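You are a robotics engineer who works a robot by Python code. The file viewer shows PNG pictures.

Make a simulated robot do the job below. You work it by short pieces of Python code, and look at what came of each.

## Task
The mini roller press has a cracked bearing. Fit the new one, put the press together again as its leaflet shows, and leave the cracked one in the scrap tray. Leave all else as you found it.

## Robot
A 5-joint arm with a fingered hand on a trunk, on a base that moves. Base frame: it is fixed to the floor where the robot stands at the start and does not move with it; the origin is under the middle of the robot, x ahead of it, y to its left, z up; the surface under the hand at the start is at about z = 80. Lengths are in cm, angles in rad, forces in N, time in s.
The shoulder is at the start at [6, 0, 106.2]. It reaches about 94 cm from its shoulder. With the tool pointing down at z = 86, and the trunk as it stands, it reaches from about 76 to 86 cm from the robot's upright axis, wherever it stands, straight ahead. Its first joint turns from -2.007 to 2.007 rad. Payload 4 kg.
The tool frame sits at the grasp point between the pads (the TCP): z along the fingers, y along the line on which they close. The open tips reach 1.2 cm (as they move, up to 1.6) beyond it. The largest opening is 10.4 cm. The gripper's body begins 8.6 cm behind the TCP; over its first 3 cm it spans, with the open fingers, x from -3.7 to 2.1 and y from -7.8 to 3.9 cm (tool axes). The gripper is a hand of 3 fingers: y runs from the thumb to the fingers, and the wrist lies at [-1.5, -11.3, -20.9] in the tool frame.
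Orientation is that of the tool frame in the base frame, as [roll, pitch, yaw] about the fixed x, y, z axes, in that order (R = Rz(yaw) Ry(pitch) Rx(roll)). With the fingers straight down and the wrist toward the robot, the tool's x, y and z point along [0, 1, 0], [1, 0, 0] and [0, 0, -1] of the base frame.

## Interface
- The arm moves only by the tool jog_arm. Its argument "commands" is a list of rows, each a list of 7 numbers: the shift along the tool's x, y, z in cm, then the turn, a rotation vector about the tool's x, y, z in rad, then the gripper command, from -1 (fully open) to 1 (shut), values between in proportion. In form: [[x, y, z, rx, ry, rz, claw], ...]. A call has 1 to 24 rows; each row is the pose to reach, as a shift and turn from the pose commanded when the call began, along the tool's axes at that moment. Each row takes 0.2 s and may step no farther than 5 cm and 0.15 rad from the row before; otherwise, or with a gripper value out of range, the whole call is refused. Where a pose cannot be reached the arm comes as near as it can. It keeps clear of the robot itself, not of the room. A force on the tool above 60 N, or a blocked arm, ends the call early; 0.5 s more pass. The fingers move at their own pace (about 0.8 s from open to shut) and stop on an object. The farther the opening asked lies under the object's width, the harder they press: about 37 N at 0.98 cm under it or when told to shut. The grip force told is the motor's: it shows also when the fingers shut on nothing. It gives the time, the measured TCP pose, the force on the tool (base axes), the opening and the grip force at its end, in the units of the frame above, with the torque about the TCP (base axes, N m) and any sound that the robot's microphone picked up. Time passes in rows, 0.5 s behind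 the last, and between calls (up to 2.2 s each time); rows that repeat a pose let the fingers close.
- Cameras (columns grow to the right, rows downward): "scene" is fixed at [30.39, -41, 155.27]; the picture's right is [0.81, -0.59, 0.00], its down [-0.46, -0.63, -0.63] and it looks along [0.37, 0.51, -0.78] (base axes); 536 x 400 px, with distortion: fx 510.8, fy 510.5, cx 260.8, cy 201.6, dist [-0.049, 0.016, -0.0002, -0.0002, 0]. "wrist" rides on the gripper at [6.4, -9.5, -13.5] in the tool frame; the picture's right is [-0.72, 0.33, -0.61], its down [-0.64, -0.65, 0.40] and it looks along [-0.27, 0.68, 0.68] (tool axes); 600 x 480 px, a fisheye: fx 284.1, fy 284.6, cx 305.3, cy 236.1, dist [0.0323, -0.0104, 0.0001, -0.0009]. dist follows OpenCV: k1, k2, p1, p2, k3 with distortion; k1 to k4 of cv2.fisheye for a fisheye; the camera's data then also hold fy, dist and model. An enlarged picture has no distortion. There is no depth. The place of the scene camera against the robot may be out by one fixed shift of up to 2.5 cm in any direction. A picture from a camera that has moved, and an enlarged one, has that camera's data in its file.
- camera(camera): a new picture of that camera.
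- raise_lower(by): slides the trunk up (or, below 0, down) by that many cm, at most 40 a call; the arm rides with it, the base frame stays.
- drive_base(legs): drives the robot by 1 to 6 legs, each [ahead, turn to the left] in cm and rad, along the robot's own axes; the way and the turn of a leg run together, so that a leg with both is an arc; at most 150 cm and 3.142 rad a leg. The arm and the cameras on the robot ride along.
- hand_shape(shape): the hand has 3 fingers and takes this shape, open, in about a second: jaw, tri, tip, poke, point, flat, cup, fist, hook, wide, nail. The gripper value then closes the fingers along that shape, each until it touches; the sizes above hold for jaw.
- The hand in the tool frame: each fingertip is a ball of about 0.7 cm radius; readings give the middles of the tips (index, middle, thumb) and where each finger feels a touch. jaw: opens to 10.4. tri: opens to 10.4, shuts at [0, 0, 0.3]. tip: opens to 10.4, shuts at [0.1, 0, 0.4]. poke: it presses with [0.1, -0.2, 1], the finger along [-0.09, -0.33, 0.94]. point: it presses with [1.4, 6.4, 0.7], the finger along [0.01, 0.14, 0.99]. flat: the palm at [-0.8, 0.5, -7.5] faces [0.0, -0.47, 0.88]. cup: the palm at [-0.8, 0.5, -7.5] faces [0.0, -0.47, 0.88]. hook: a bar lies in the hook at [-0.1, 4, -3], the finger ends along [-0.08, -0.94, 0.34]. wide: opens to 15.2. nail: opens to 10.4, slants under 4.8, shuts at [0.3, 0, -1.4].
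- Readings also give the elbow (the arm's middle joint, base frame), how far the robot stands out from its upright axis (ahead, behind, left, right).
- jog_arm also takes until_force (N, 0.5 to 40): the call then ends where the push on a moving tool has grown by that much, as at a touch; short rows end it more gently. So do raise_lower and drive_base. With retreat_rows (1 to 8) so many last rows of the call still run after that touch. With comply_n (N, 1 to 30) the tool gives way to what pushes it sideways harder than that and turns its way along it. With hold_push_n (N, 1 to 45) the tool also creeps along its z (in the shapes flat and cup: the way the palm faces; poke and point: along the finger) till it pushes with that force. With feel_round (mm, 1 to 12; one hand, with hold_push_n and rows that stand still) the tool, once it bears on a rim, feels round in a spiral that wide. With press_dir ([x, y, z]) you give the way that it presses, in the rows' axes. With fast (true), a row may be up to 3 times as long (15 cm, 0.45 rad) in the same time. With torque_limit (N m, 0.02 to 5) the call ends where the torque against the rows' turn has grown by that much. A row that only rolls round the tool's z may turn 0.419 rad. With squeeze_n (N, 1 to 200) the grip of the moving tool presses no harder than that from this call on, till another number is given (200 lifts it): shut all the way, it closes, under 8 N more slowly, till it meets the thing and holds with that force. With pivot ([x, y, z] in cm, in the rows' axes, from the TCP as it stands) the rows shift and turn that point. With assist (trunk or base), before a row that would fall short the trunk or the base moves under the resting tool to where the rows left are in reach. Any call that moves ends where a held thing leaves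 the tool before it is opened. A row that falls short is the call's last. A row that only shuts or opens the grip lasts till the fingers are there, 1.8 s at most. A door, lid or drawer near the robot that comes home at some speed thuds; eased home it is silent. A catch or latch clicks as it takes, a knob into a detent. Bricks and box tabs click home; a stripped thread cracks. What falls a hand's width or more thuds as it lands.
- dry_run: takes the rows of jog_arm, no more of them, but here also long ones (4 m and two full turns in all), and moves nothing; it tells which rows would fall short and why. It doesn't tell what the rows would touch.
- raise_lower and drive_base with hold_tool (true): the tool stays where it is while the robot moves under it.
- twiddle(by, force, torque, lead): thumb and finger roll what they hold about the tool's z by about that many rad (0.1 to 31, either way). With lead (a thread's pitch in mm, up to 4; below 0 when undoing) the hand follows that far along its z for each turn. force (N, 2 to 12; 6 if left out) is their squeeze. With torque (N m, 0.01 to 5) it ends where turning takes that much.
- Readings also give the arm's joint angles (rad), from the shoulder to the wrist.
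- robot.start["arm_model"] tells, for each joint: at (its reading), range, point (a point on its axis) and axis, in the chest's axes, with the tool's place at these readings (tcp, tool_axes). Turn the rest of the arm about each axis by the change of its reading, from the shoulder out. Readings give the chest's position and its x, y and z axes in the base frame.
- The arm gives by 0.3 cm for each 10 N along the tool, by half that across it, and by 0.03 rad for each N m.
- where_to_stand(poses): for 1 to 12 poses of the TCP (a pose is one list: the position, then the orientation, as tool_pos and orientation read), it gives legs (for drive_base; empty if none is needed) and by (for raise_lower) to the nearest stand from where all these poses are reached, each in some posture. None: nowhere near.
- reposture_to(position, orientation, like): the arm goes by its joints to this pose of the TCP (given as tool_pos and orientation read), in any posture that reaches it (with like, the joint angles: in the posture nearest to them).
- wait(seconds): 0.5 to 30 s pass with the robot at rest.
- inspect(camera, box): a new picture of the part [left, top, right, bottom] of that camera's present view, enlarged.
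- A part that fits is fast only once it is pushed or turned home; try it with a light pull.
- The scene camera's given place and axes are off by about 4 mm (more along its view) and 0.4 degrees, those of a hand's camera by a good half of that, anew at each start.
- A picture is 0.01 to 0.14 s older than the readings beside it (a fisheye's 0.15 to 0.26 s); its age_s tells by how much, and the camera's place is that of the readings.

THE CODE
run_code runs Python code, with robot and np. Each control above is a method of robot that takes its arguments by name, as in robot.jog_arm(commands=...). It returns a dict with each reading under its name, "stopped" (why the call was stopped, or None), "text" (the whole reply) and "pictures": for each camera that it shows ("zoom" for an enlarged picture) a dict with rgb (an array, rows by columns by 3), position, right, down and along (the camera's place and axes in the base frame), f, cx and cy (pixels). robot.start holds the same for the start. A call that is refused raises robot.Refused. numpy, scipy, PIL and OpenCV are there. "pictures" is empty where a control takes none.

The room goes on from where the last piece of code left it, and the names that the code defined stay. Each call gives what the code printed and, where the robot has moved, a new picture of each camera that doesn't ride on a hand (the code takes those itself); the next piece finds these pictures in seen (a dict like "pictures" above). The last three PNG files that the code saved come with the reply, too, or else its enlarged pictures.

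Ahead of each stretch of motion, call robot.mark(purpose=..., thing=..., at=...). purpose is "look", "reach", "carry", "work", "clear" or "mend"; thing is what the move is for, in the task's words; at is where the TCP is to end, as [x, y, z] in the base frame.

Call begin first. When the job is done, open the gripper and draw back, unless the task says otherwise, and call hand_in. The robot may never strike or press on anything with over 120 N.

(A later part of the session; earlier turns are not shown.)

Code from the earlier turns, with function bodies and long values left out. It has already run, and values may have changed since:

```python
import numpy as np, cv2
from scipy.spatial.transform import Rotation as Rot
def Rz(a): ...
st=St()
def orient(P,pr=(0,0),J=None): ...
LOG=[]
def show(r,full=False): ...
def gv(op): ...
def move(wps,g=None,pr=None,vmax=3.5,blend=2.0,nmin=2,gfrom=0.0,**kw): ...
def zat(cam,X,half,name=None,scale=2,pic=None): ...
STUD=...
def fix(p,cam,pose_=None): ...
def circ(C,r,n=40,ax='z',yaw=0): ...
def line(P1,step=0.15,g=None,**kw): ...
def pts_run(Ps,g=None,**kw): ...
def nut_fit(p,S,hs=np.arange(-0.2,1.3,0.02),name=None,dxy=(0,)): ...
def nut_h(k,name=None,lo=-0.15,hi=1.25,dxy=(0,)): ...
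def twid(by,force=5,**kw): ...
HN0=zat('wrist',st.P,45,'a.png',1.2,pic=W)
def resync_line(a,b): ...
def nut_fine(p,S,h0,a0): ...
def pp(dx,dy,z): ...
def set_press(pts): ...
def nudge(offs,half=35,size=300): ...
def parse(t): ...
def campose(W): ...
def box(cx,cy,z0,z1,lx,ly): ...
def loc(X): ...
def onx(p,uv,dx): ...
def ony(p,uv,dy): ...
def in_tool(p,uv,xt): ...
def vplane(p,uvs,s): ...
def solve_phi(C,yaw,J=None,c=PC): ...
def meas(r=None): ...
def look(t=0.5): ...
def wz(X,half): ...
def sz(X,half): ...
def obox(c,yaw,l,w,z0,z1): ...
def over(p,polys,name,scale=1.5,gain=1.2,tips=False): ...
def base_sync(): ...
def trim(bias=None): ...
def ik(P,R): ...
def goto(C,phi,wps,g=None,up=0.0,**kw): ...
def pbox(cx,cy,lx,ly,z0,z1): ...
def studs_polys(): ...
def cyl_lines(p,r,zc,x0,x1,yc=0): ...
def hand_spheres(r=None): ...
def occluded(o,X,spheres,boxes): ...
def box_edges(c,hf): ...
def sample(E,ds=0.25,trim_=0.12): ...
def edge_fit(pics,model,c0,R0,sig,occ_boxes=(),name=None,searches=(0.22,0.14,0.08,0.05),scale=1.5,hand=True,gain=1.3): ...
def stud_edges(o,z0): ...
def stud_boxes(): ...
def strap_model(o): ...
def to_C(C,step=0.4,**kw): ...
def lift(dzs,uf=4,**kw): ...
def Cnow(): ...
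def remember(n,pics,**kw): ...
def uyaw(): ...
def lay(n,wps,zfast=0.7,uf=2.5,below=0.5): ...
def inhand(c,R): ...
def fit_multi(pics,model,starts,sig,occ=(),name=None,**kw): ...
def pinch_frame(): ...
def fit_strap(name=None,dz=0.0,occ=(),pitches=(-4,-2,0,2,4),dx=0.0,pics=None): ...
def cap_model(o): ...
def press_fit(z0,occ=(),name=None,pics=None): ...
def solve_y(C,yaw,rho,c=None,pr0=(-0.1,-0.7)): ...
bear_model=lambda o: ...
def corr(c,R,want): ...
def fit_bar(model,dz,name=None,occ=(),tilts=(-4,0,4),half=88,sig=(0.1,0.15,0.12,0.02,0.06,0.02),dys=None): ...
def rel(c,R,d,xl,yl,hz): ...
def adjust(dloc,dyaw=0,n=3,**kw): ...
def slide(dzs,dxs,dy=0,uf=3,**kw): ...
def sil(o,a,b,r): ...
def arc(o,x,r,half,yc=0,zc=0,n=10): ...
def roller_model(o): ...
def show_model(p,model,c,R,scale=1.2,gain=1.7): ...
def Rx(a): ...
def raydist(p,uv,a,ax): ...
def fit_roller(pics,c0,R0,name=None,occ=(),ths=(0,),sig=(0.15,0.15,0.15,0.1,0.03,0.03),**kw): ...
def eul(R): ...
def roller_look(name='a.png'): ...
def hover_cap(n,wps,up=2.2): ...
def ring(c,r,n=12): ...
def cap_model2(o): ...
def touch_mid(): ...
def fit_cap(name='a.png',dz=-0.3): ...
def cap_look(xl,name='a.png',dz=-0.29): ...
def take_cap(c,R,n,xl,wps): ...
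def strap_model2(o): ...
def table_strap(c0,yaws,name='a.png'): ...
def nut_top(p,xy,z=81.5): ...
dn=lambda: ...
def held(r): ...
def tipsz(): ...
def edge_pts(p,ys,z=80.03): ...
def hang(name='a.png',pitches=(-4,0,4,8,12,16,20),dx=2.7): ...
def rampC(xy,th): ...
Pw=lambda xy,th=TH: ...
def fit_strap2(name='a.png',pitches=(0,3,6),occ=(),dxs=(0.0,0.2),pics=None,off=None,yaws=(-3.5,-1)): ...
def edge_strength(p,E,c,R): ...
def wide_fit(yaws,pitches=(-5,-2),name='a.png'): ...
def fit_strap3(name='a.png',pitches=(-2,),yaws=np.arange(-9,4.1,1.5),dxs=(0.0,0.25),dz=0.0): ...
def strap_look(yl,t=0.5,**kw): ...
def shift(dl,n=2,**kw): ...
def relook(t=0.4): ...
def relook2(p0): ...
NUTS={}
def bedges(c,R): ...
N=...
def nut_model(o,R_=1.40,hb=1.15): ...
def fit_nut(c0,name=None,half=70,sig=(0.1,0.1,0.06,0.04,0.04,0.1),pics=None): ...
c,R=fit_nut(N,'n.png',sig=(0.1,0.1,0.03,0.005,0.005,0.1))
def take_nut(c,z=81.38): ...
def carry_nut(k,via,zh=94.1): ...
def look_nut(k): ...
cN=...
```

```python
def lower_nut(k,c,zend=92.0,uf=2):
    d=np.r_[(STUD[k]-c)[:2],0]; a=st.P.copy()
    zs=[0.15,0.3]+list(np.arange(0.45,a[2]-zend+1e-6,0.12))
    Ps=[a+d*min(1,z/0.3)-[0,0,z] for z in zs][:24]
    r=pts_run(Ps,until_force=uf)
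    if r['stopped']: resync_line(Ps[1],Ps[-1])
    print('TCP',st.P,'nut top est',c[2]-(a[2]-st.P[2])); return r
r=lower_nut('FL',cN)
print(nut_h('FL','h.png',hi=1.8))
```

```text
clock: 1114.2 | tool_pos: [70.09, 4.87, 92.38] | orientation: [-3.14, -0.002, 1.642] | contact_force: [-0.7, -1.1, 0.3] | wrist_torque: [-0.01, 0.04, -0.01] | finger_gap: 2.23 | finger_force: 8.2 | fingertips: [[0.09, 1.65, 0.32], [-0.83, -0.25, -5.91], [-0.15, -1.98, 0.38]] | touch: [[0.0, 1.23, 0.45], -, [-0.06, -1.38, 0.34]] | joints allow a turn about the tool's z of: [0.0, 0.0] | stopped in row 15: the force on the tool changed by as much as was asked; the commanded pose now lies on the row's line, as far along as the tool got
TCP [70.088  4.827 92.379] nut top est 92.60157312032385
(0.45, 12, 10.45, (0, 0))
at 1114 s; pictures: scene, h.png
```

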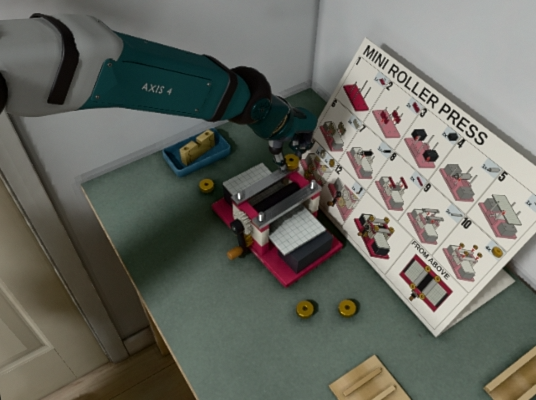

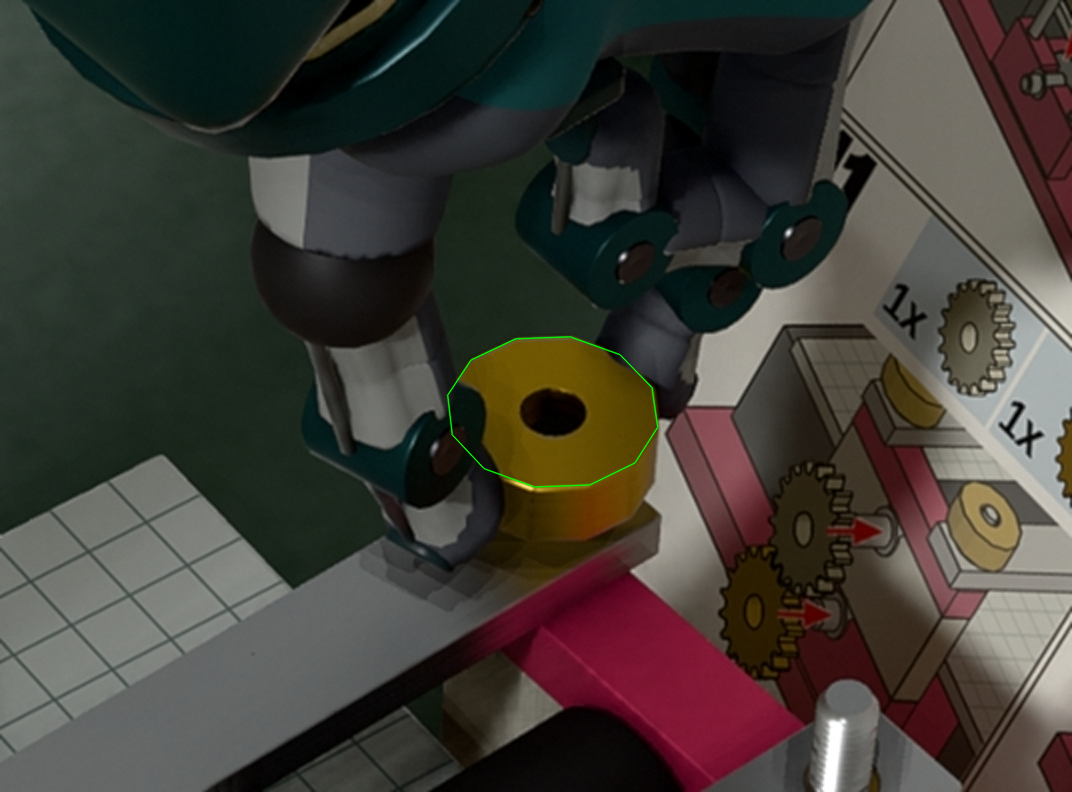

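```python
robot.mark(purpose='work',thing='brass nut',at=[float(st.P[0]),float(st.P[1]),92.0])
r=twid(6.28,5); show(r); st.g=gv(3.0)
print(nut_h('FL','h.png',hi=1.0))
```

```text
['clock: 1135.1', 'contact_force: [-0.1, 0.1, 0.8]', 'finger_gap: 2.89', 'fingers rolled: 6.266', 'strokes: 10'] None
clock: 1135.1 | tool_pos: [70.11, 4.91, 92.36] | orientation: [-3.14, -0.002, 1.642] | contact_force: [-0.1, 0.1, 0.8] | wrist_torque: [0.0, 0.0, -0.01] | finger_gap: 2.89 | finger_force: 0.0 | fingertips: [[0.73, 1.86, 0.44], [-0.74, -0.32, -5.19], [-0.75, -2.23, 0.31]] | fingers rolled: 6.266 | strokes: 10
(0.31, 14, 11.72, (0, 0))
at 1135 s; pictures: scene, h.png
```

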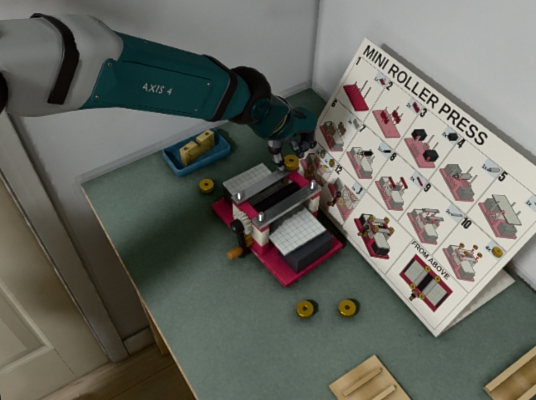

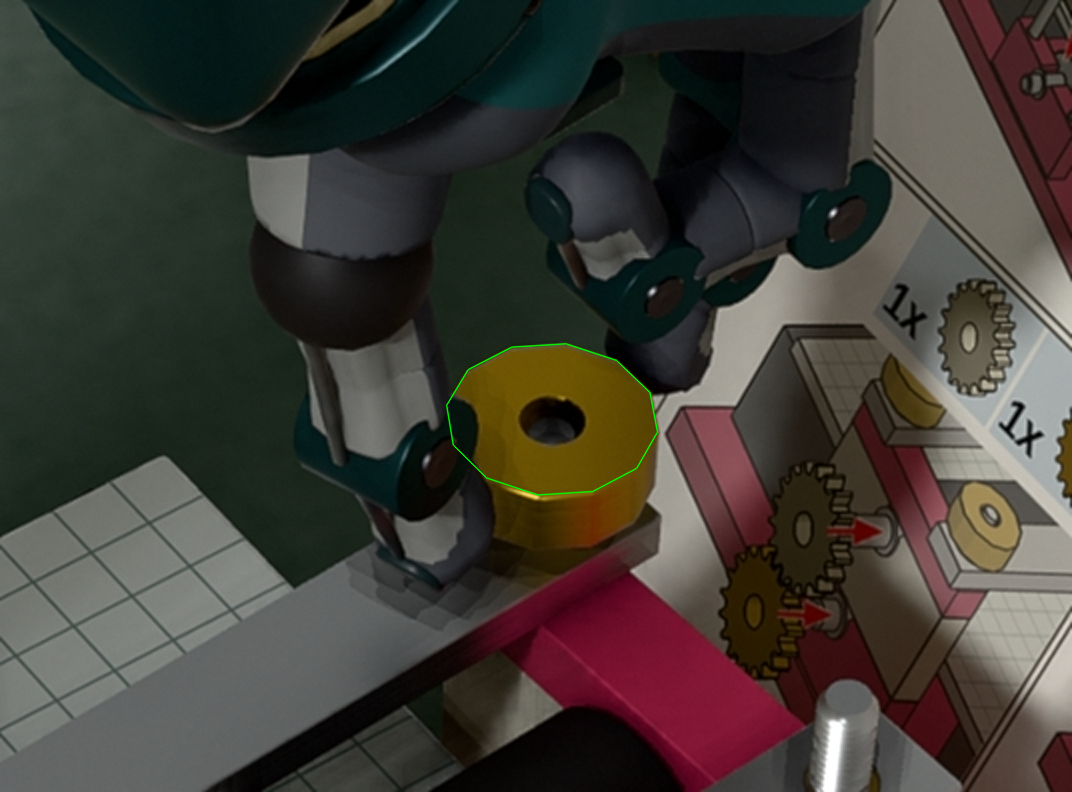

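```python
r=line([st.P[0]+0.04,st.P[1]-0.08,92.1],step=0.3,quiet=True)
r=twid(7.5,5); show(r); print(nut_h('FL','h.png',lo=-0.3,hi=1.0))
if 'too hard' not in r['text']:
    r=line([st.P[0],st.P[1],91.98],step=0.3,quiet=True)
    r=twid(7.5,6); show(r); print(nut_h('FL','h.png',lo=-0.3,hi=1.0))
```

```text
['clock: 1162.5', 'contact_force: [-0.3, -0.2, 0.0]', 'finger_gap: 2.8', 'fingers rolled: 7.418', 'strokes: 12'] None
clock: 1162.5 | tool_pos: [70.11, 4.72, 92.17] | orientation: [-3.14, -0.002, 1.642] | contact_force: [-0.3, -0.2, 0.0] | mean force: [0.06, -0.15, 0.52] | wrist_torque: [-0.01, -0.01, -0.05] | finger_gap: 2.8 | finger_force: 0.1 | fingertips: [[0.74, 1.97, 0.44], [-0.82, -0.42, -4.89], [-0.71, -2.4, 0.34]] | fingers rolled: 7.418 | strokes: 12
(0.14, 16, 10.51, (0, 0))
['clock: 1185.9', 'contact_force: [0.5, 0.1, -0.2]', 'finger_gap: 2.88', 'fingers rolled: 6.824', 'strokes: 10', 'stopped: it turns too hard, or the strokes slip, at about 0.31 N m'] it turns too hard, or the strokes slip, at about 0.31 N m
clock: 1185.9 | tool_pos: [70.01, 4.79, 92.06] | orientation: [-3.14, -0.002, 1.642] | contact_force: [0.5, 0.1, -0.2] | mean force: [-1.85, -0.17, 0.21] | wrist_torque: [0.05, -0.03, 0.0] | finger_gap: 2.88 | finger_force: 0.0 | fingertips: [[-0.01, 2.15, 0.41], [-0.86, -0.3, -5.12], [0.15, -2.41, 0.22]] | fingers rolled: 6.824 | strokes: 10 | stopped: it turns too hard, or the strokes slip, at about 0.31 N m
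(-0.04, 20, 12.0, (0, 0))
at 1186 s; pictures: scene, h.png
```

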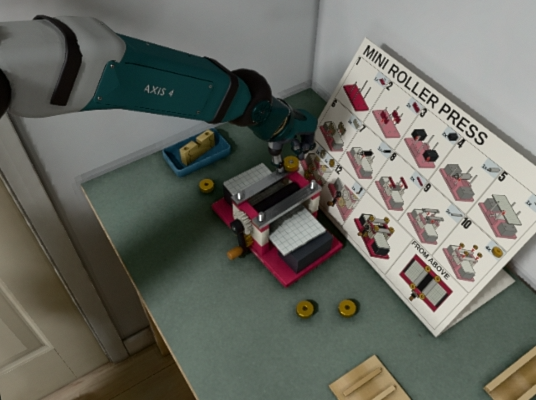

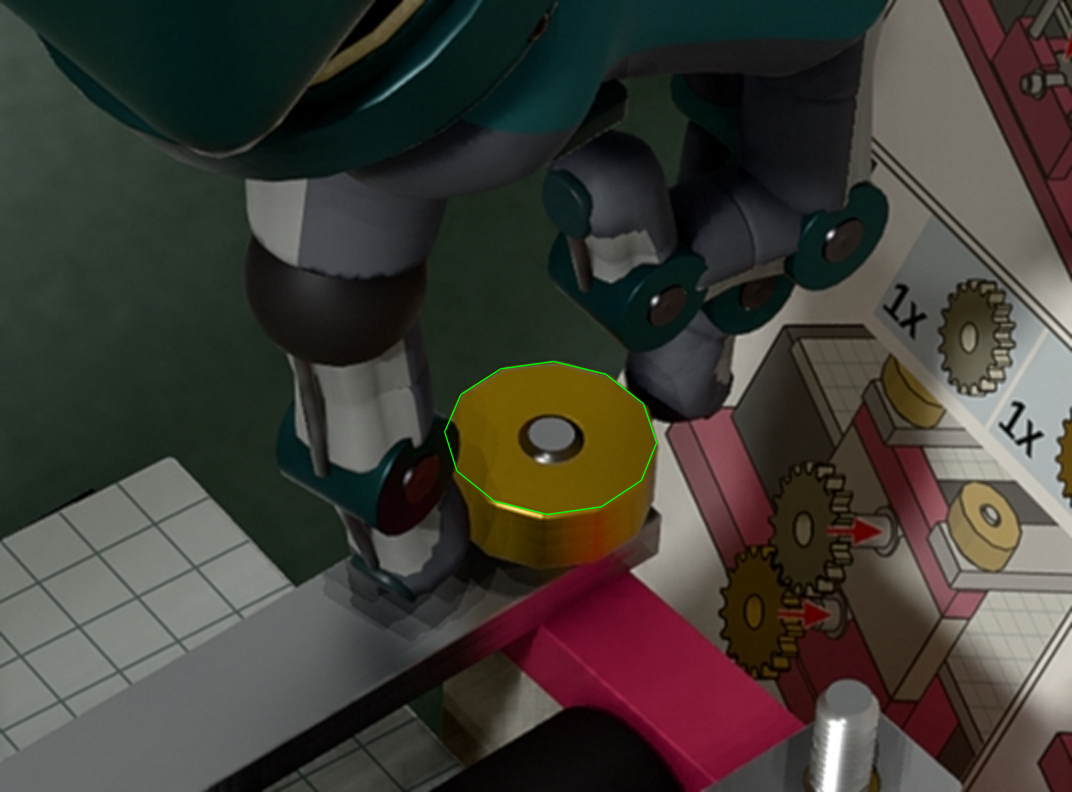

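```python
def nut_state(k,name=None):
    p=fix(zat('scene',STUD[k],40),'scene'); h_,a_,s_,_=nut_fit(p,STUD[k],np.arange(-0.3,0.9,0.02),name)
    x=nut_fine(p,STUD[k],h_,a_); print(k,'angle %.1f height %.3f dx %.3f R %.3f'%tuple(x)); return x
x0=nut_state('FL'); print(HN0)
r=twid(0.6,12); show(r); x1=nut_state('FL','h.png')
```

```text
FL angle 18.9 height -0.057 dx 0.032 R 1.393
{'position': array([ 61.43,   5.41, 107.42]), 'right': array([ 0.291, -0.733,  0.615]), 'down': array([-0.682, -0.61 , -0.404]), 'along': array([ 0.671, -0.302, -0.677]), 'f': 1797.8, 'cx': 369.3, 'cy': -56.4, 'age_s': 0.179, 'rgb': array([[[165, 159, 152],
        [163, 156, 149],
        [160, 152, 146],
        ...,
        [  6,   4,   3],
        [  5,   3,   3],
        [  6,   4,   4]],

       [[163, 156, 150],
        [162, 155, 149],
        [159, 152, 146],
        ...,
        [  5,   3,   2],
        [  6,   4,   3],
        [  6,   4,   2]],

       [[160, 153, 147],
        [162, 155, 149],
        [159, 152, 145],
        ...,
        [  6,   3,   2],
        [  7,   4,   3],
        [  7,   4,   2]],

       ...,

       [[ 96,  85,  72],
        [ 96,  86,  73],
        [ 96,  86,  73],
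        ...,
        [ 71,  69,  65],
        [ 77,  75,  69],
        [ 80,  78,  72]],

       [[ 96,  86,  73],
        [ 95,  86,  72],
        [ 96,  87,  73],
        ...,
        [ 67,  65,  59],
        [ 71,  69,  63],
        [ 72,  71,  65]],

       [[ 96,  86,  74],
        [ 95,  86,  72],
        [ 98,  88,  74],
        ...,
        [ 64,  62,  55],
        [ 66,  65,  58],
        [ 67,  67,  60]]], shape=(600, 600, 3), dtype=uint8)}
['clock: 1193.2', 'contact_force: [-0.6, -0.9, -0.3]', 'finger_gap: 2.65', 'fingers rolled: 0.297', 'strokes: 2', 'stopped: it turns too hard, or the strokes slip, at about 0.26 N m'] it turns too hard, or the strokes slip, at about 0.26 N m
clock: 1193.2 | tool_pos: [70.02, 4.79, 92.08] | orientation: [-3.14, -0.002, 1.642] | contact_force: [-0.6, -0.9, -0.3] | mean force: [-2.26, 0.11, 0.15] | wrist_torque: [0.01, 0.03, -0.01] | finger_gap: 2.65 | finger_force: 0.0 | fingertips: [[0.49, 2.05, 0.46], [-0.81, -0.26, -4.95], [-0.36, -2.44, 0.38]] | fingers rolled: 0.297 | strokes: 2 | stopped: it turns too hard, or the strokes slip, at about 0.26 N m
FL angle 16.0 height -0.050 dx 0.024 R 1.395
at 1193 s; pictures: scene, h.png
```

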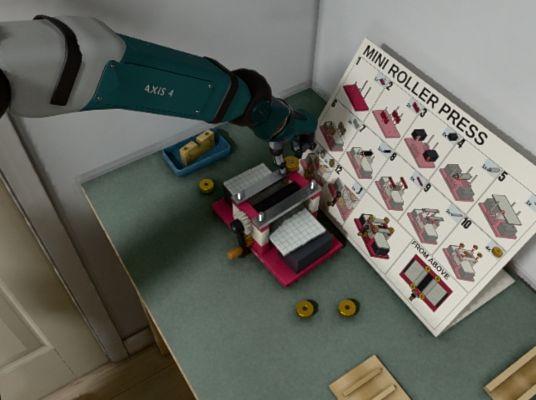

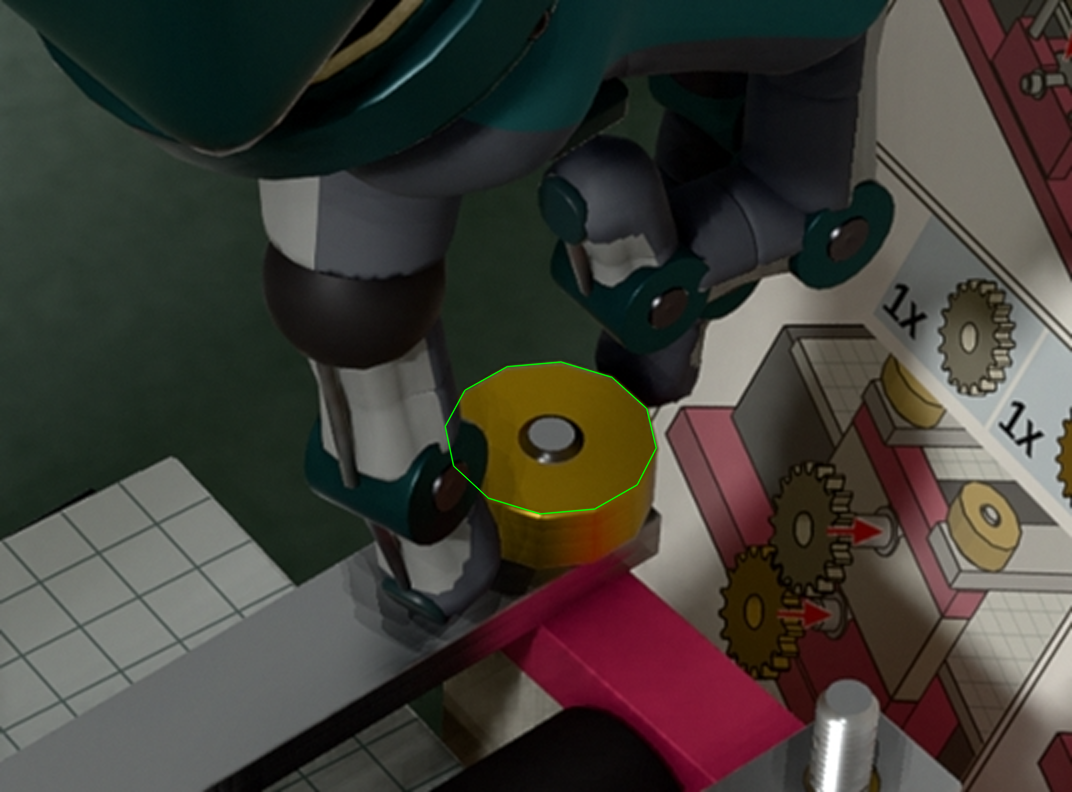

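```python
def next_nut(kn,via,zh=84.0):
    N=NUTS[kn]; PN=N+orient(N)@np.array([0,0.17,0]); PN[2]=zh
    robot.mark(purpose='clear',thing='brass nut',at=[float(st.P[0]),float(st.P[1]),96])
    st.g=gv(3.8); r=pts_run([st.P+[0,0,dz] for dz in (0,0.25,0.8)],until_force=4,quiet=True)
    if r['stopped']: show(r); return None
    robot.mark(purpose='reach',thing='brass nut',at=[float(PN[0]),float(PN[1]),81.3])
    r=move([st.P+[0,0,3.8]]+via+[PN+[0,0,8],PN],blend=3.0,vmax=2.8)
    if r['stopped']: return None
    look(); c,R=fit_nut(N,'n0.png',sig=(0.1,0.1,0.03,0.005,0.005,0.1)); print('nut',c,'scene said',N,'in hand',inhand(c,R)[0])
    return c
c=next_nut('NL',[[62,14,96.5]])
```

```text
clock: 1197.9 | tool_pos: [59.44, 17.46, 84.09] | orientation: [3.141, 0.0, 1.88] | contact_force: [0.9, 0.0, -0.1] | wrist_torque: [-0.05, -0.02, 0.03] | finger_gap: 3.57 | finger_force: 0.0 | fingertips: [[-0.01, 2.6, 0.4], [-0.79, -0.45, -4.7], [0.02, -2.63, 0.35]] | joints allow a turn about the tool's z of: [0.0, 0.0]
est-cmd [-0.099  0.02   0.096] [-0.     0.001  0.001]
fit shift [-0.02  -0.036  0.001] turn deg [-0.003 -0.006 -1.387] n 27 mad 0.005 sd [0.026 0.022 0.029] [0.285 0.283 3.419]
nut [59.442 17.325 81.501] scene said [59.45  17.365 81.5  ] in hand [ 0.085 -0.061 -2.266]
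at 1198 s; pictures: scene, n0.png
```

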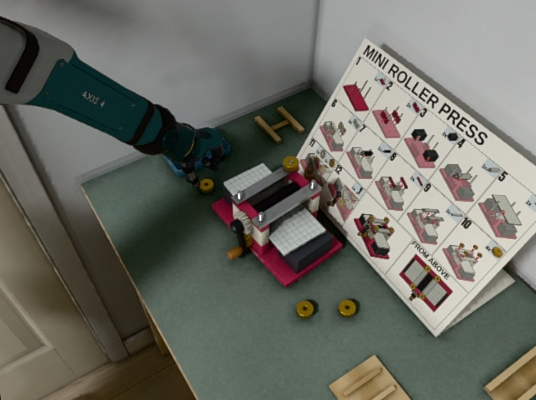

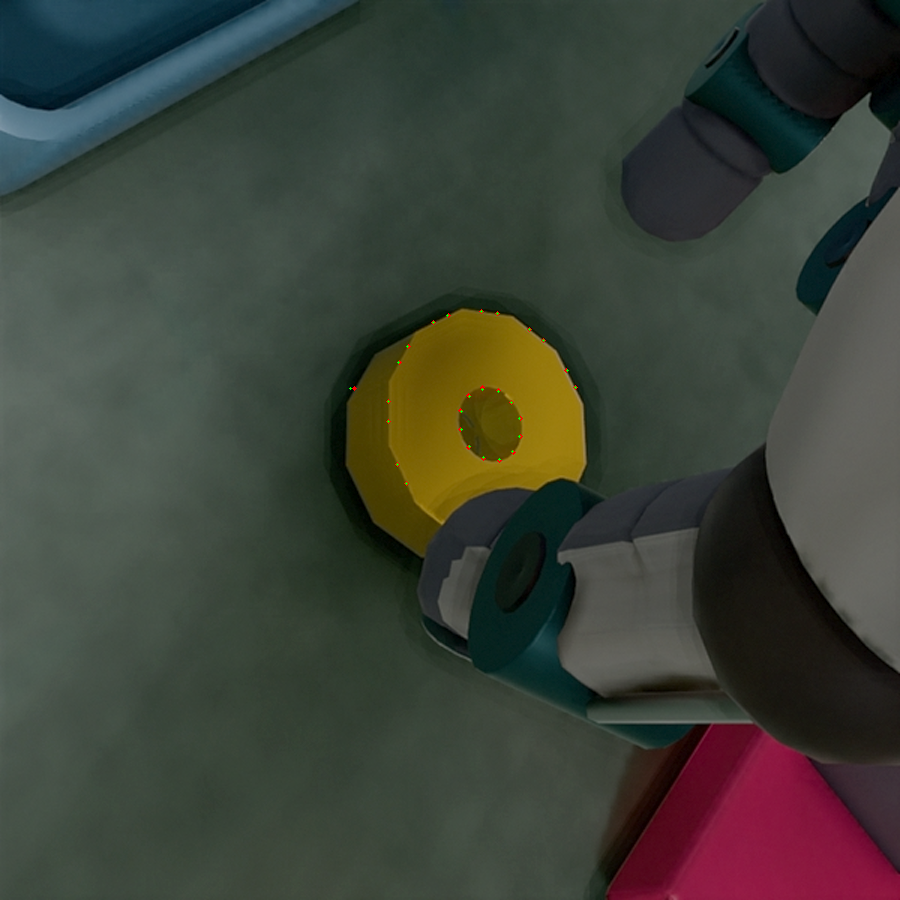

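```python
ps=sz([64.4,1.6,91],60)
over(ps,[circ(STUD[k],0.33) for k in STUD]+[circ(STUD[k]-[0,0,1.57],0.45) for k in STUD],'s0.png',scale=2)
if take_nut(c,z=81.32-0.7*(st.PW[0][2]-st.P[2])):
    if carry_nut('NL',[10,[59,11,96.5]]):
        cN,RN=look_nut('NL')
        ps=sz(STUD['NL']+[0,0,0.5],30); over(ps,[circ(STUD['NL'],0.3),circ(cN,1.38)],'s.png',scale=1.5)
```

```text
clock: 1201.6 | tool_pos: [59.76, 17.42, 81.32] | orientation: [3.141, 0.0, 1.88] | contact_force: [0.2, -0.3, -0.5] | mean force: [0.0, 0.11, 0.03] | wrist_torque: [-0.01, -0.02, 0.0] | finger_gap: 1.75 | finger_force: 8.5 | fingertips: [[0.03, 1.7, 0.45], [-0.81, -0.31, -5.34], [0.04, -1.89, 0.31]] | touch: [[0.0, 1.24, 0.5], -, [0.07, -1.36, 0.32]] | joints allow a turn about the tool's z of: [0.0, 0.0]
clock: 1204.8 | tool_pos: [58.79, 4.18, 94.24] | orientation: [-3.141, -0.002, 1.649] | contact_force: [0.0, 0.0, -0.6] | wrist_torque: [0.01, -0.02, 0.0] | finger_gap: 1.93 | finger_force: 8.0 | fingertips: [[0.04, 1.71, 0.39], [-0.83, -0.24, -5.95], [0.04, -1.89, 0.31]] | touch: [[-0.02, 1.16, 0.39], -, [0.05, -1.38, 0.27]] | joints allow a turn about the tool's z of: [0.0, 0.0]
est-cmd [-0.027 -0.029  0.121] [ 0.001  0.001 -0.   ]
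fit shift [ 0.053 -0.074  0.025] turn deg [ 0.241 -0.031  1.12 ] n 16 mad 0.005 sd [0.041 0.038 0.054] [1.92  1.999 4.137]
nut [58.857  4.26  94.426] [ 0.244  0.007 19.12 ] tool [-0.019 -0.021 -0.205]
at 1205 s; pictures: scene, s0.png, n.png, s.png
```

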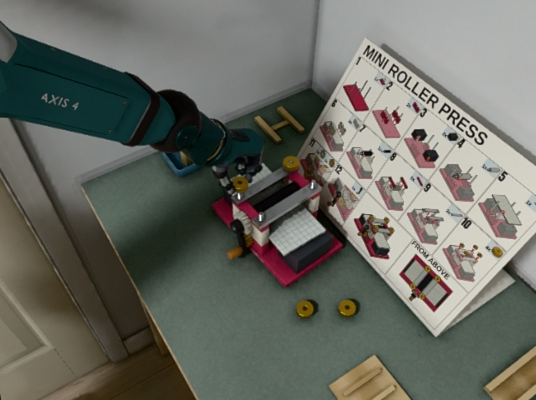

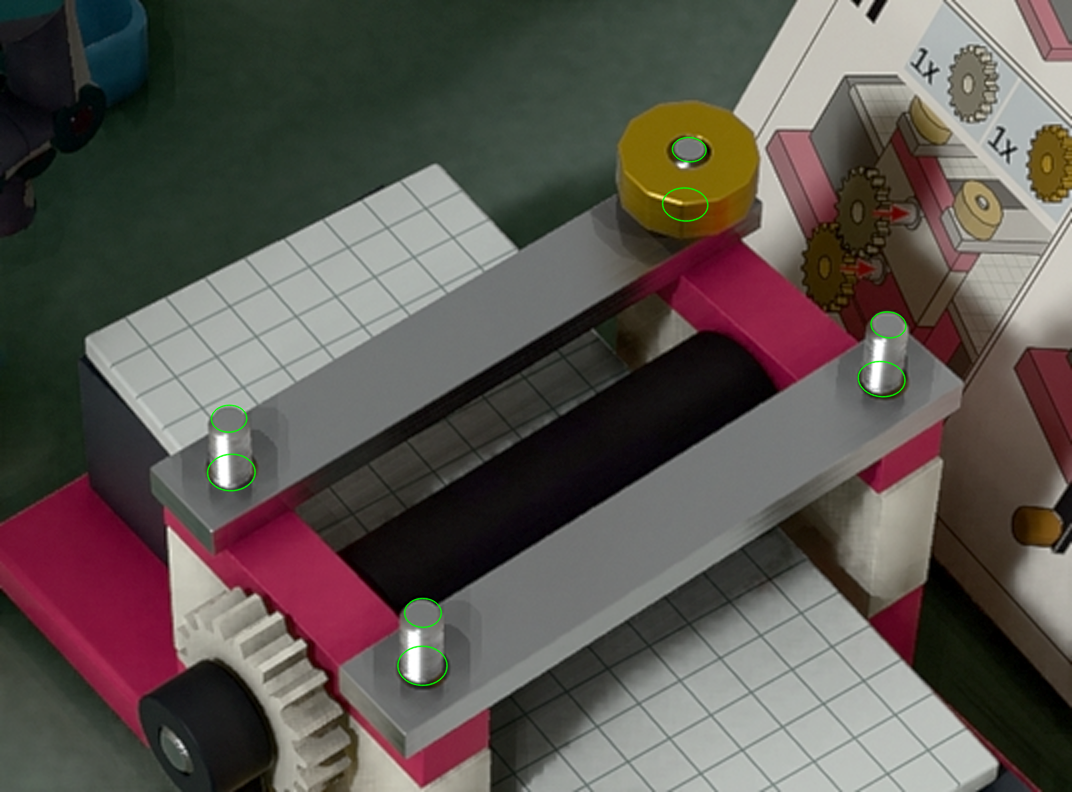

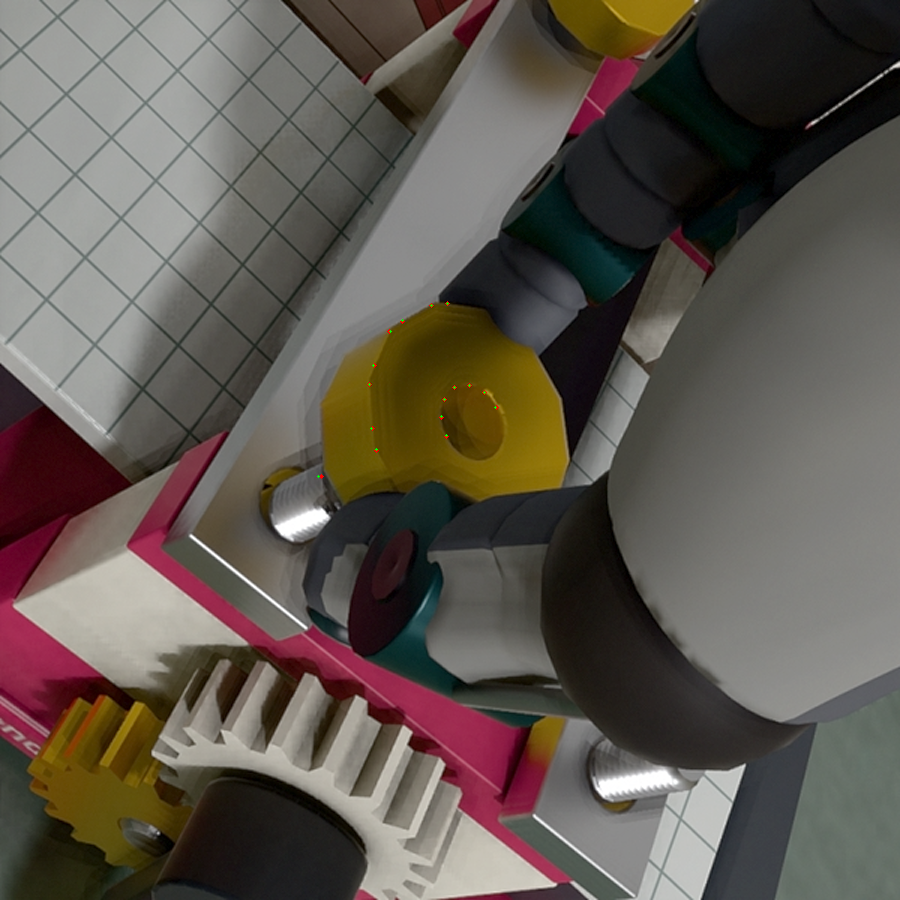

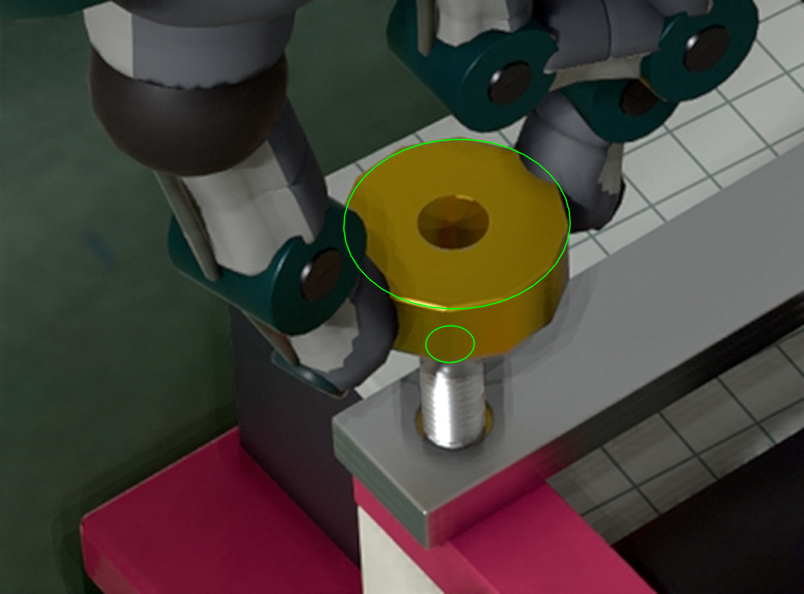

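```python
def run_down(k):
    robot.mark(purpose='work',thing='brass nut',at=[float(st.P[0]),float(st.P[1]),92.0])
    z0=st.P[2]
    for i,(dz,fo) in enumerate(((0,5),(0.27,5),(0.40,12),(0.42,12))):
        if dz and z0-dz<st.P[2]-0.05: line([st.P[0],st.P[1],z0-dz],step=0.3,quiet=True)
        r=twid(7.5,fo); st.g=gv(3.0); h_=nut_h(k,'h.png',lo=-0.3,hi=1.0); print(h_)
        if r['stopped'] or (i==0 and h_[0]>0.38): return r
    return r
cN2=cN+[-0.025,0.025,0]
r=lower_nut('NL',cN2,zend=91.9)
h_=nut_h('NL','h.png',hi=1.8); print(h_)
if r['stopped'] and h_[0]<0.56: r=run_down('NL'); show(r); nut_state('NL')
```

```text
clock: 1208.8 | tool_pos: [58.71, 4.32, 92.43] | orientation: [-3.141, -0.002, 1.651] | contact_force: [-0.4, -1.7, -0.7] | wrist_torque: [0.02, 0.02, 0.06] | finger_gap: 1.94 | finger_force: 7.8 | fingertips: [[0.04, 1.71, 0.39], [-0.83, -0.24, -5.95], [0.04, -1.89, 0.31]] | touch: [[0.07, 1.24, 0.4], -, [0.0, -1.36, 0.34]] | joints allow a turn about the tool's z of: [0.0, 0.0] | stopped in row 15: the force on the tool changed by as much as was asked; the commanded pose now lies on the row's line, as far along as the tool got
TCP [58.776  4.321 92.449] nut top est 92.77520280552649
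(0.43, 24, 12.61, (0, 0))
['clock: 1233.5', 'contact_force: [-0.9, -0.6, -0.3]', 'finger_gap: 2.65', 'fingers rolled: 7.453', 'strokes: 12'] None
(0.22, 16, 14.47, (0, 0))
['clock: 1260.8', 'contact_force: [-0.7, 0.2, 0.0]', 'finger_gap: 2.54', 'fingers rolled: 7.418', 'strokes: 12'] None
(0.04, 12, 12.33, (0, 0))
['clock: 1280.0', 'contact_force: [-0.9, -0.2, -0.3]', 'finger_gap: 3.43', 'fingers rolled: 5.009', 'strokes: 8', 'stopped: it turns too hard, or the strokes slip, at about 0.33 N m'] it turns too hard, or the strokes slip, at about 0.33 N m
(-0.08, 20, 14.12, (0, 0))
clock: 1280.0 | tool_pos: [58.76, 4.28, 92.03] | orientation: [-3.141, -0.002, 1.651] | contact_force: [-0.9, -0.2, -0.3] | mean force: [0.32, 0.3, -0.03] | wrist_torque: [-0.02, 0.0, -0.01] | finger_gap: 3.43 | finger_force: 0.0 | fingertips: [[0.02, 2.32, 0.35], [-0.79, -0.37, -5.1], [0.09, -2.43, 0.29]] | fingers rolled: 5.009 | strokes: 8 | stopped: it turns too hard, or the strokes slip, at about 0.33 N m
NL angle 20.3 height -0.090 dx 0.011 R 1.396
at 1280 s; pictures: scene, h.png
```

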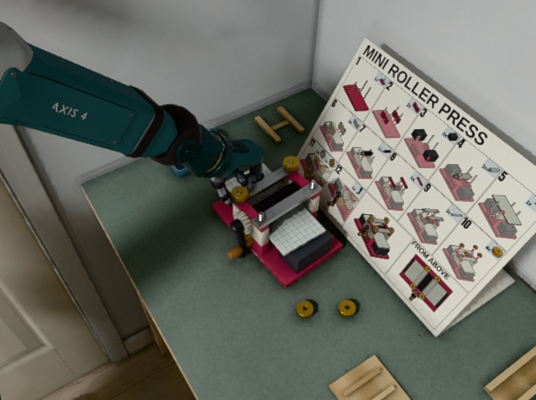

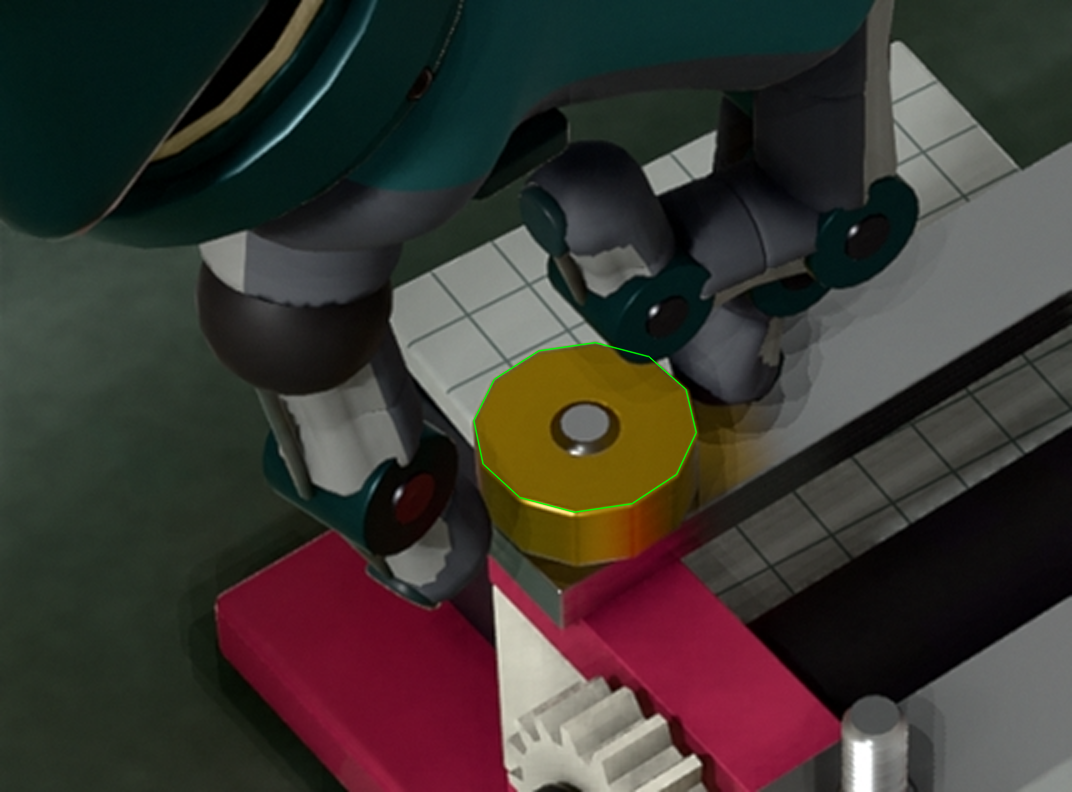

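```python
q=sz(NUTS['NR'],25); NUTS['NR']=nut_top(q,NUTS['NR'][:2]); print(NUTS['NR'])
c=next_nut('NR',[[58.2,-10,96.8]])
```

```text
[ 58.01  -14.925  81.5  ]
clock: 1284.6 | tool_pos: [58.2, -15.0, 84.04] | orientation: [-3.14, 0.0, 1.291] | contact_force: [-0.1, 0.9, -0.3] | wrist_torque: [0.0, -0.01, -0.01] | finger_gap: 3.95 | finger_force: 0.0 | fingertips: [[0.05, 2.59, 0.47], [-0.89, -0.33, -4.7], [-0.02, -2.68, 0.28]] | joints allow a turn about the tool's z of: [0.0, 0.0]
est-cmd [0.027 0.055 0.042] [ 0.002 -0.001 -0.002]
fit shift [0.129 0.077 0.001] turn deg [-0.004 -0.01   1.878] n 35 mad 0.014 sd [0.023 0.023 0.029] [0.283 0.284 3.336]
nut [ 58.139 -14.848  81.501] scene said [ 58.01  -14.925  81.5  ] in hand [-0.048 -0.037 -2.211]
at 1285 s; pictures: scene, n0.png
```

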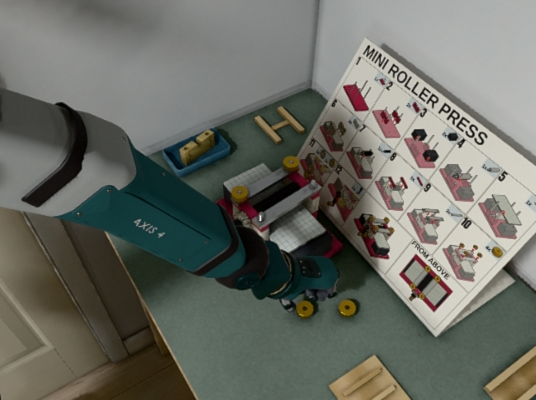

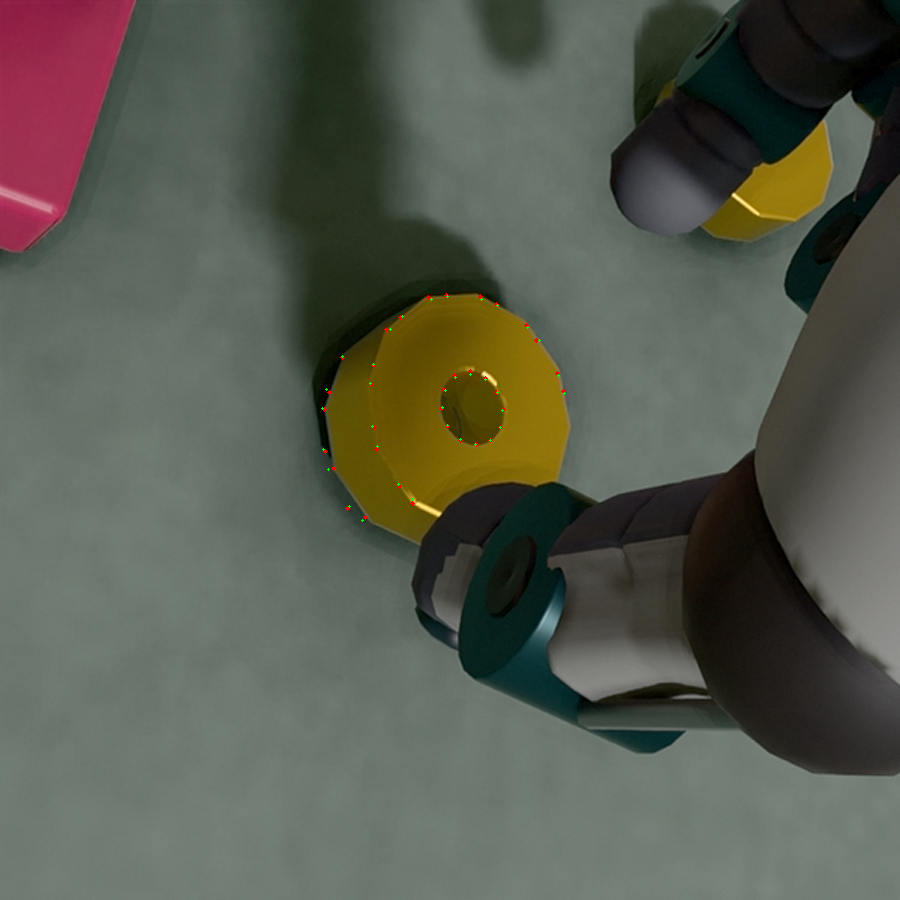

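```python
if take_nut(c,z=81.32-0.7*(st.PW[0][2]-st.P[2])):
    if carry_nut('NR',[10,[58.6,-8,96.5]]):
        cN,RN=look_nut('NR')
        ps=sz(STUD['NR']+[0,0,0.5],30); over(ps,[circ(STUD['NR'],0.3),circ(STUD['NR']-[0,0,1.57],0.45),circ(cN,1.38),circ(cN,0.43)],'s.png',scale=1.5)
        pw=wz(STUD['NR']+[0,0,0.5],75); over(pw,[circ(STUD['NR'],0.3),circ(STUD['NR']-[0,0,1.57],0.45),circ(cN,1.38)],'w.png')
```

```text
clock: 1288.9 | tool_pos: [58.22, -14.82, 81.36] | orientation: [-3.142, 0.0, 1.291] | contact_force: [0.1, -0.1, -0.2] | mean force: [0.0, -0.14, 0.03] | wrist_torque: [0.0, -0.02, 0.0] | finger_gap: 2.22 | finger_force: 7.7 | fingertips: [[-0.08, 1.74, 0.34], [-0.87, -0.41, -5.39], [0.03, -1.98, 0.36]] | touch: [[0.04, 1.21, 0.43], -, [-0.01, -1.42, 0.23]] | joints allow a turn about the tool's z of: [0.0, 0.0]
clock: 1292.0 | tool_pos: [59.07, -1.57, 93.97] | orientation: [-3.141, -0.001, 1.542] | contact_force: [-0.3, 0.2, -0.5] | wrist_torque: [-0.01, 0.0, 0.0] | finger_gap: 2.2 | finger_force: 8.4 | fingertips: [[-0.08, 1.74, 0.34], [-0.92, -0.26, -5.88], [0.03, -1.98, 0.36]] | touch: [[0.01, 1.21, 0.4], -, [0.01, -1.41, 0.32]] | joints allow a turn about the tool's z of: [0.0, 0.0]
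est-cmd [-0.056  0.009 -0.004] [0.001 0.001 0.   ]
fit shift [ 0.096 -0.009  0.019] turn deg [0.021 0.02  0.363] n 19 mad 0.005 sd [0.036 0.041 0.053] [1.531 2.023 3.755]
nut [59.028 -1.529 94.295] [ 0.016  0.024 24.363] tool [ 0.008 -0.03  -0.199]
at 1293 s; pictures: scene, n.png, s.png, w.png
```

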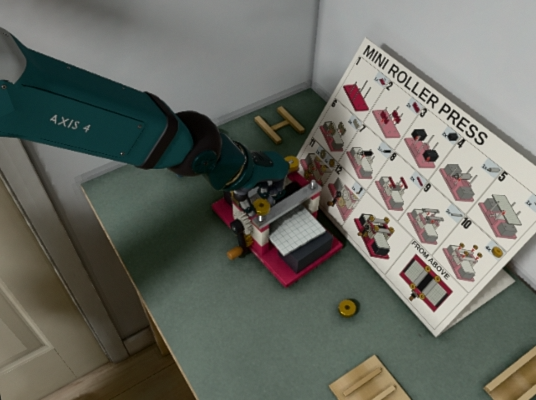

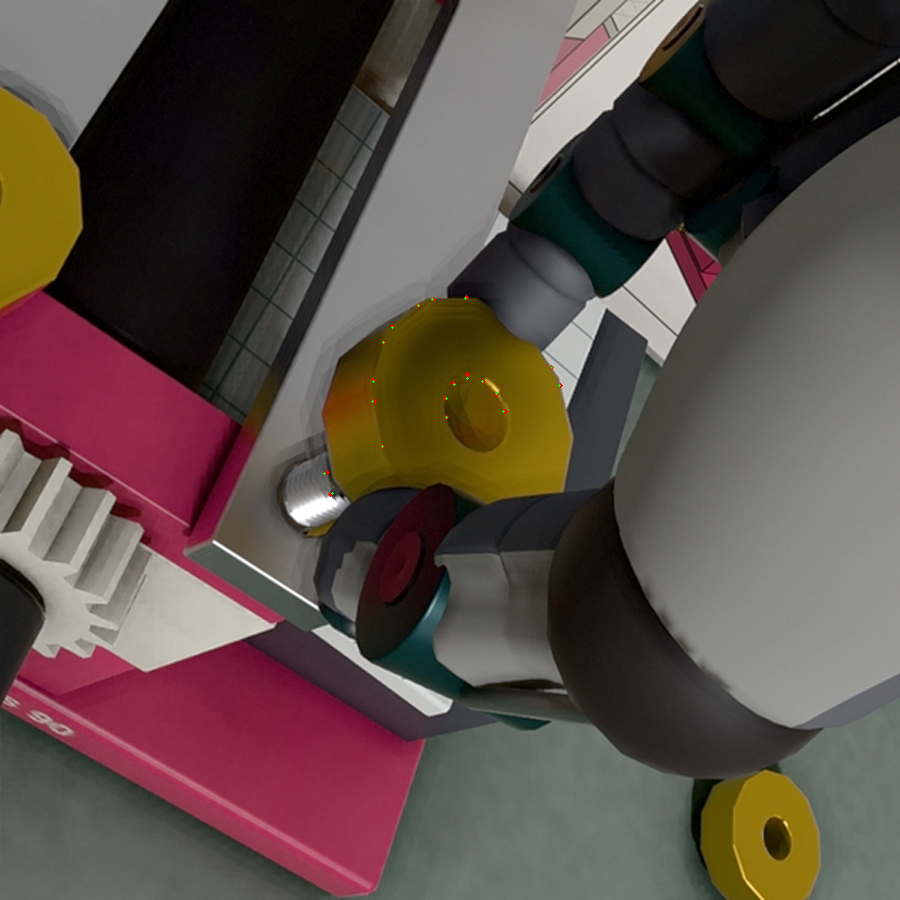

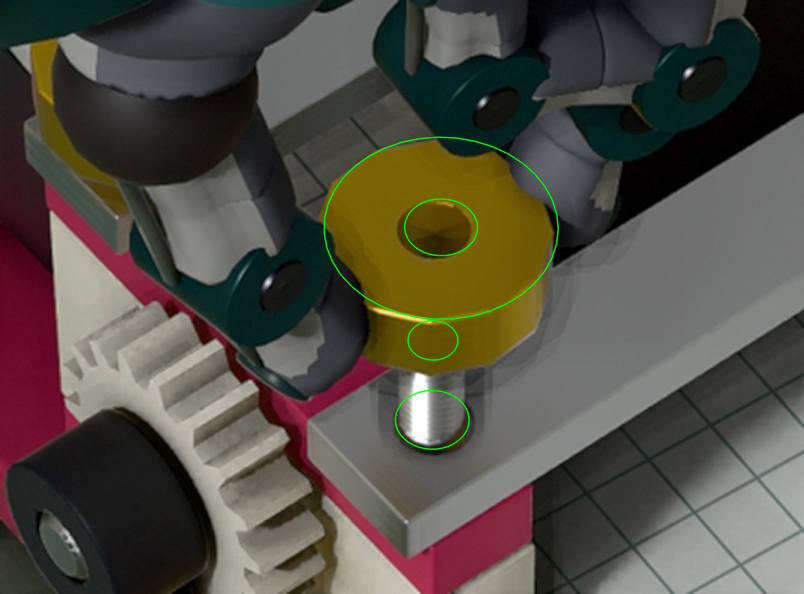

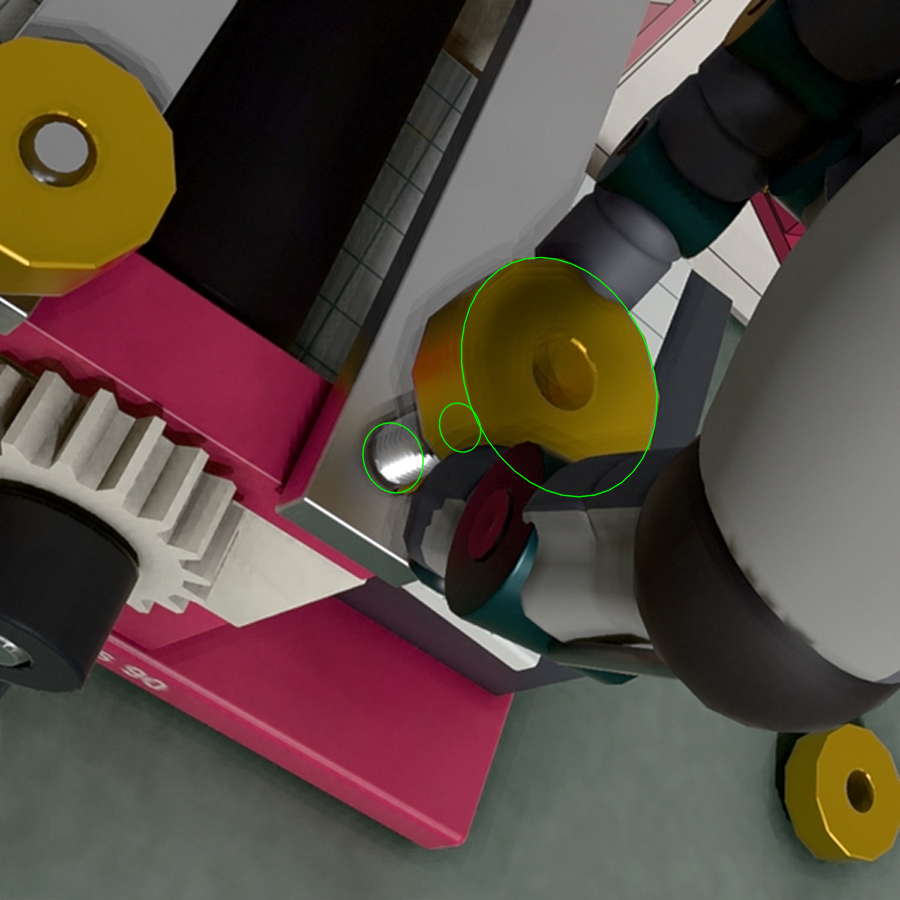

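```python
r=lower_nut('NR',np.array([58.98,-1.52,cN[2]]),zend=91.9)
h_=nut_h('NR','h.png',hi=1.8); print(h_)
if r['stopped'] and h_[0]<0.56: r=run_down('NR'); show(r); nut_state('NR')
```

```text
clock: 1296.1 | tool_pos: [58.91, -1.6, 92.51] | orientation: [-3.141, -0.001, 1.542] | contact_force: [-0.4, -0.4, 0.8] | wrist_torque: [-0.01, 0.01, 0.03] | finger_gap: 2.18 | finger_force: 7.9 | fingertips: [[-0.08, 1.74, 0.34], [-0.92, -0.26, -5.88], [0.03, -1.98, 0.36]] | touch: [[0.04, 1.18, 0.44], -, [0.04, -1.37, 0.25]] | joints allow a turn about the tool's z of: [0.0, 0.0] | stopped in row 16: the force on the tool changed by as much as was asked; the commanded pose now lies on the row's line, as far along as the tool got
TCP [59.048 -1.569 92.518] nut top est 92.7130469102299
(0.43, 24, 10.82, (0, 0))
['clock: 1320.8', 'contact_force: [0.1, 1.1, -0.7]', 'finger_gap: 2.94', 'fingers rolled: 7.435', 'strokes: 12'] None
(0.24, 6, 10.59, (0, 0))
['clock: 1348.6', 'contact_force: [0.6, -0.3, 0.5]', 'finger_gap: 2.91', 'fingers rolled: 7.47', 'strokes: 12'] None
(0.04, 28, 11.55, (0, 0))
['clock: 1365.7', 'contact_force: [-0.1, -0.3, -0.9]', 'finger_gap: 3.09', 'fingers rolled: 4.381', 'strokes: 7', 'stopped: it turns too hard, or the strokes slip, at about 0.32 N m'] it turns too hard, or the strokes slip, at about 0.32 N m
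(-0.08, 26, 12.25, (0, 0))
clock: 1365.7 | tool_pos: [58.89, -1.44, 92.05] | orientation: [-3.141, -0.001, 1.542] | contact_force: [-0.1, -0.3, -0.9] | mean force: [0.85, -0.06, 0.14] | wrist_torque: [0.04, 0.03, 0.05] | finger_gap: 3.09 | finger_force: 0.0 | fingertips: [[0.08, 2.13, 0.4], [-0.84, -0.28, -5.1], [0.05, -2.38, 0.29]] | fingers rolled: 4.381 | strokes: 7 | stopped: it turns too hard, or the strokes slip, at about 0.32 N m
NR angle 25.3 height -0.060 dx -0.010 R 1.399
at 1366 s; pictures: scene, h.png
```

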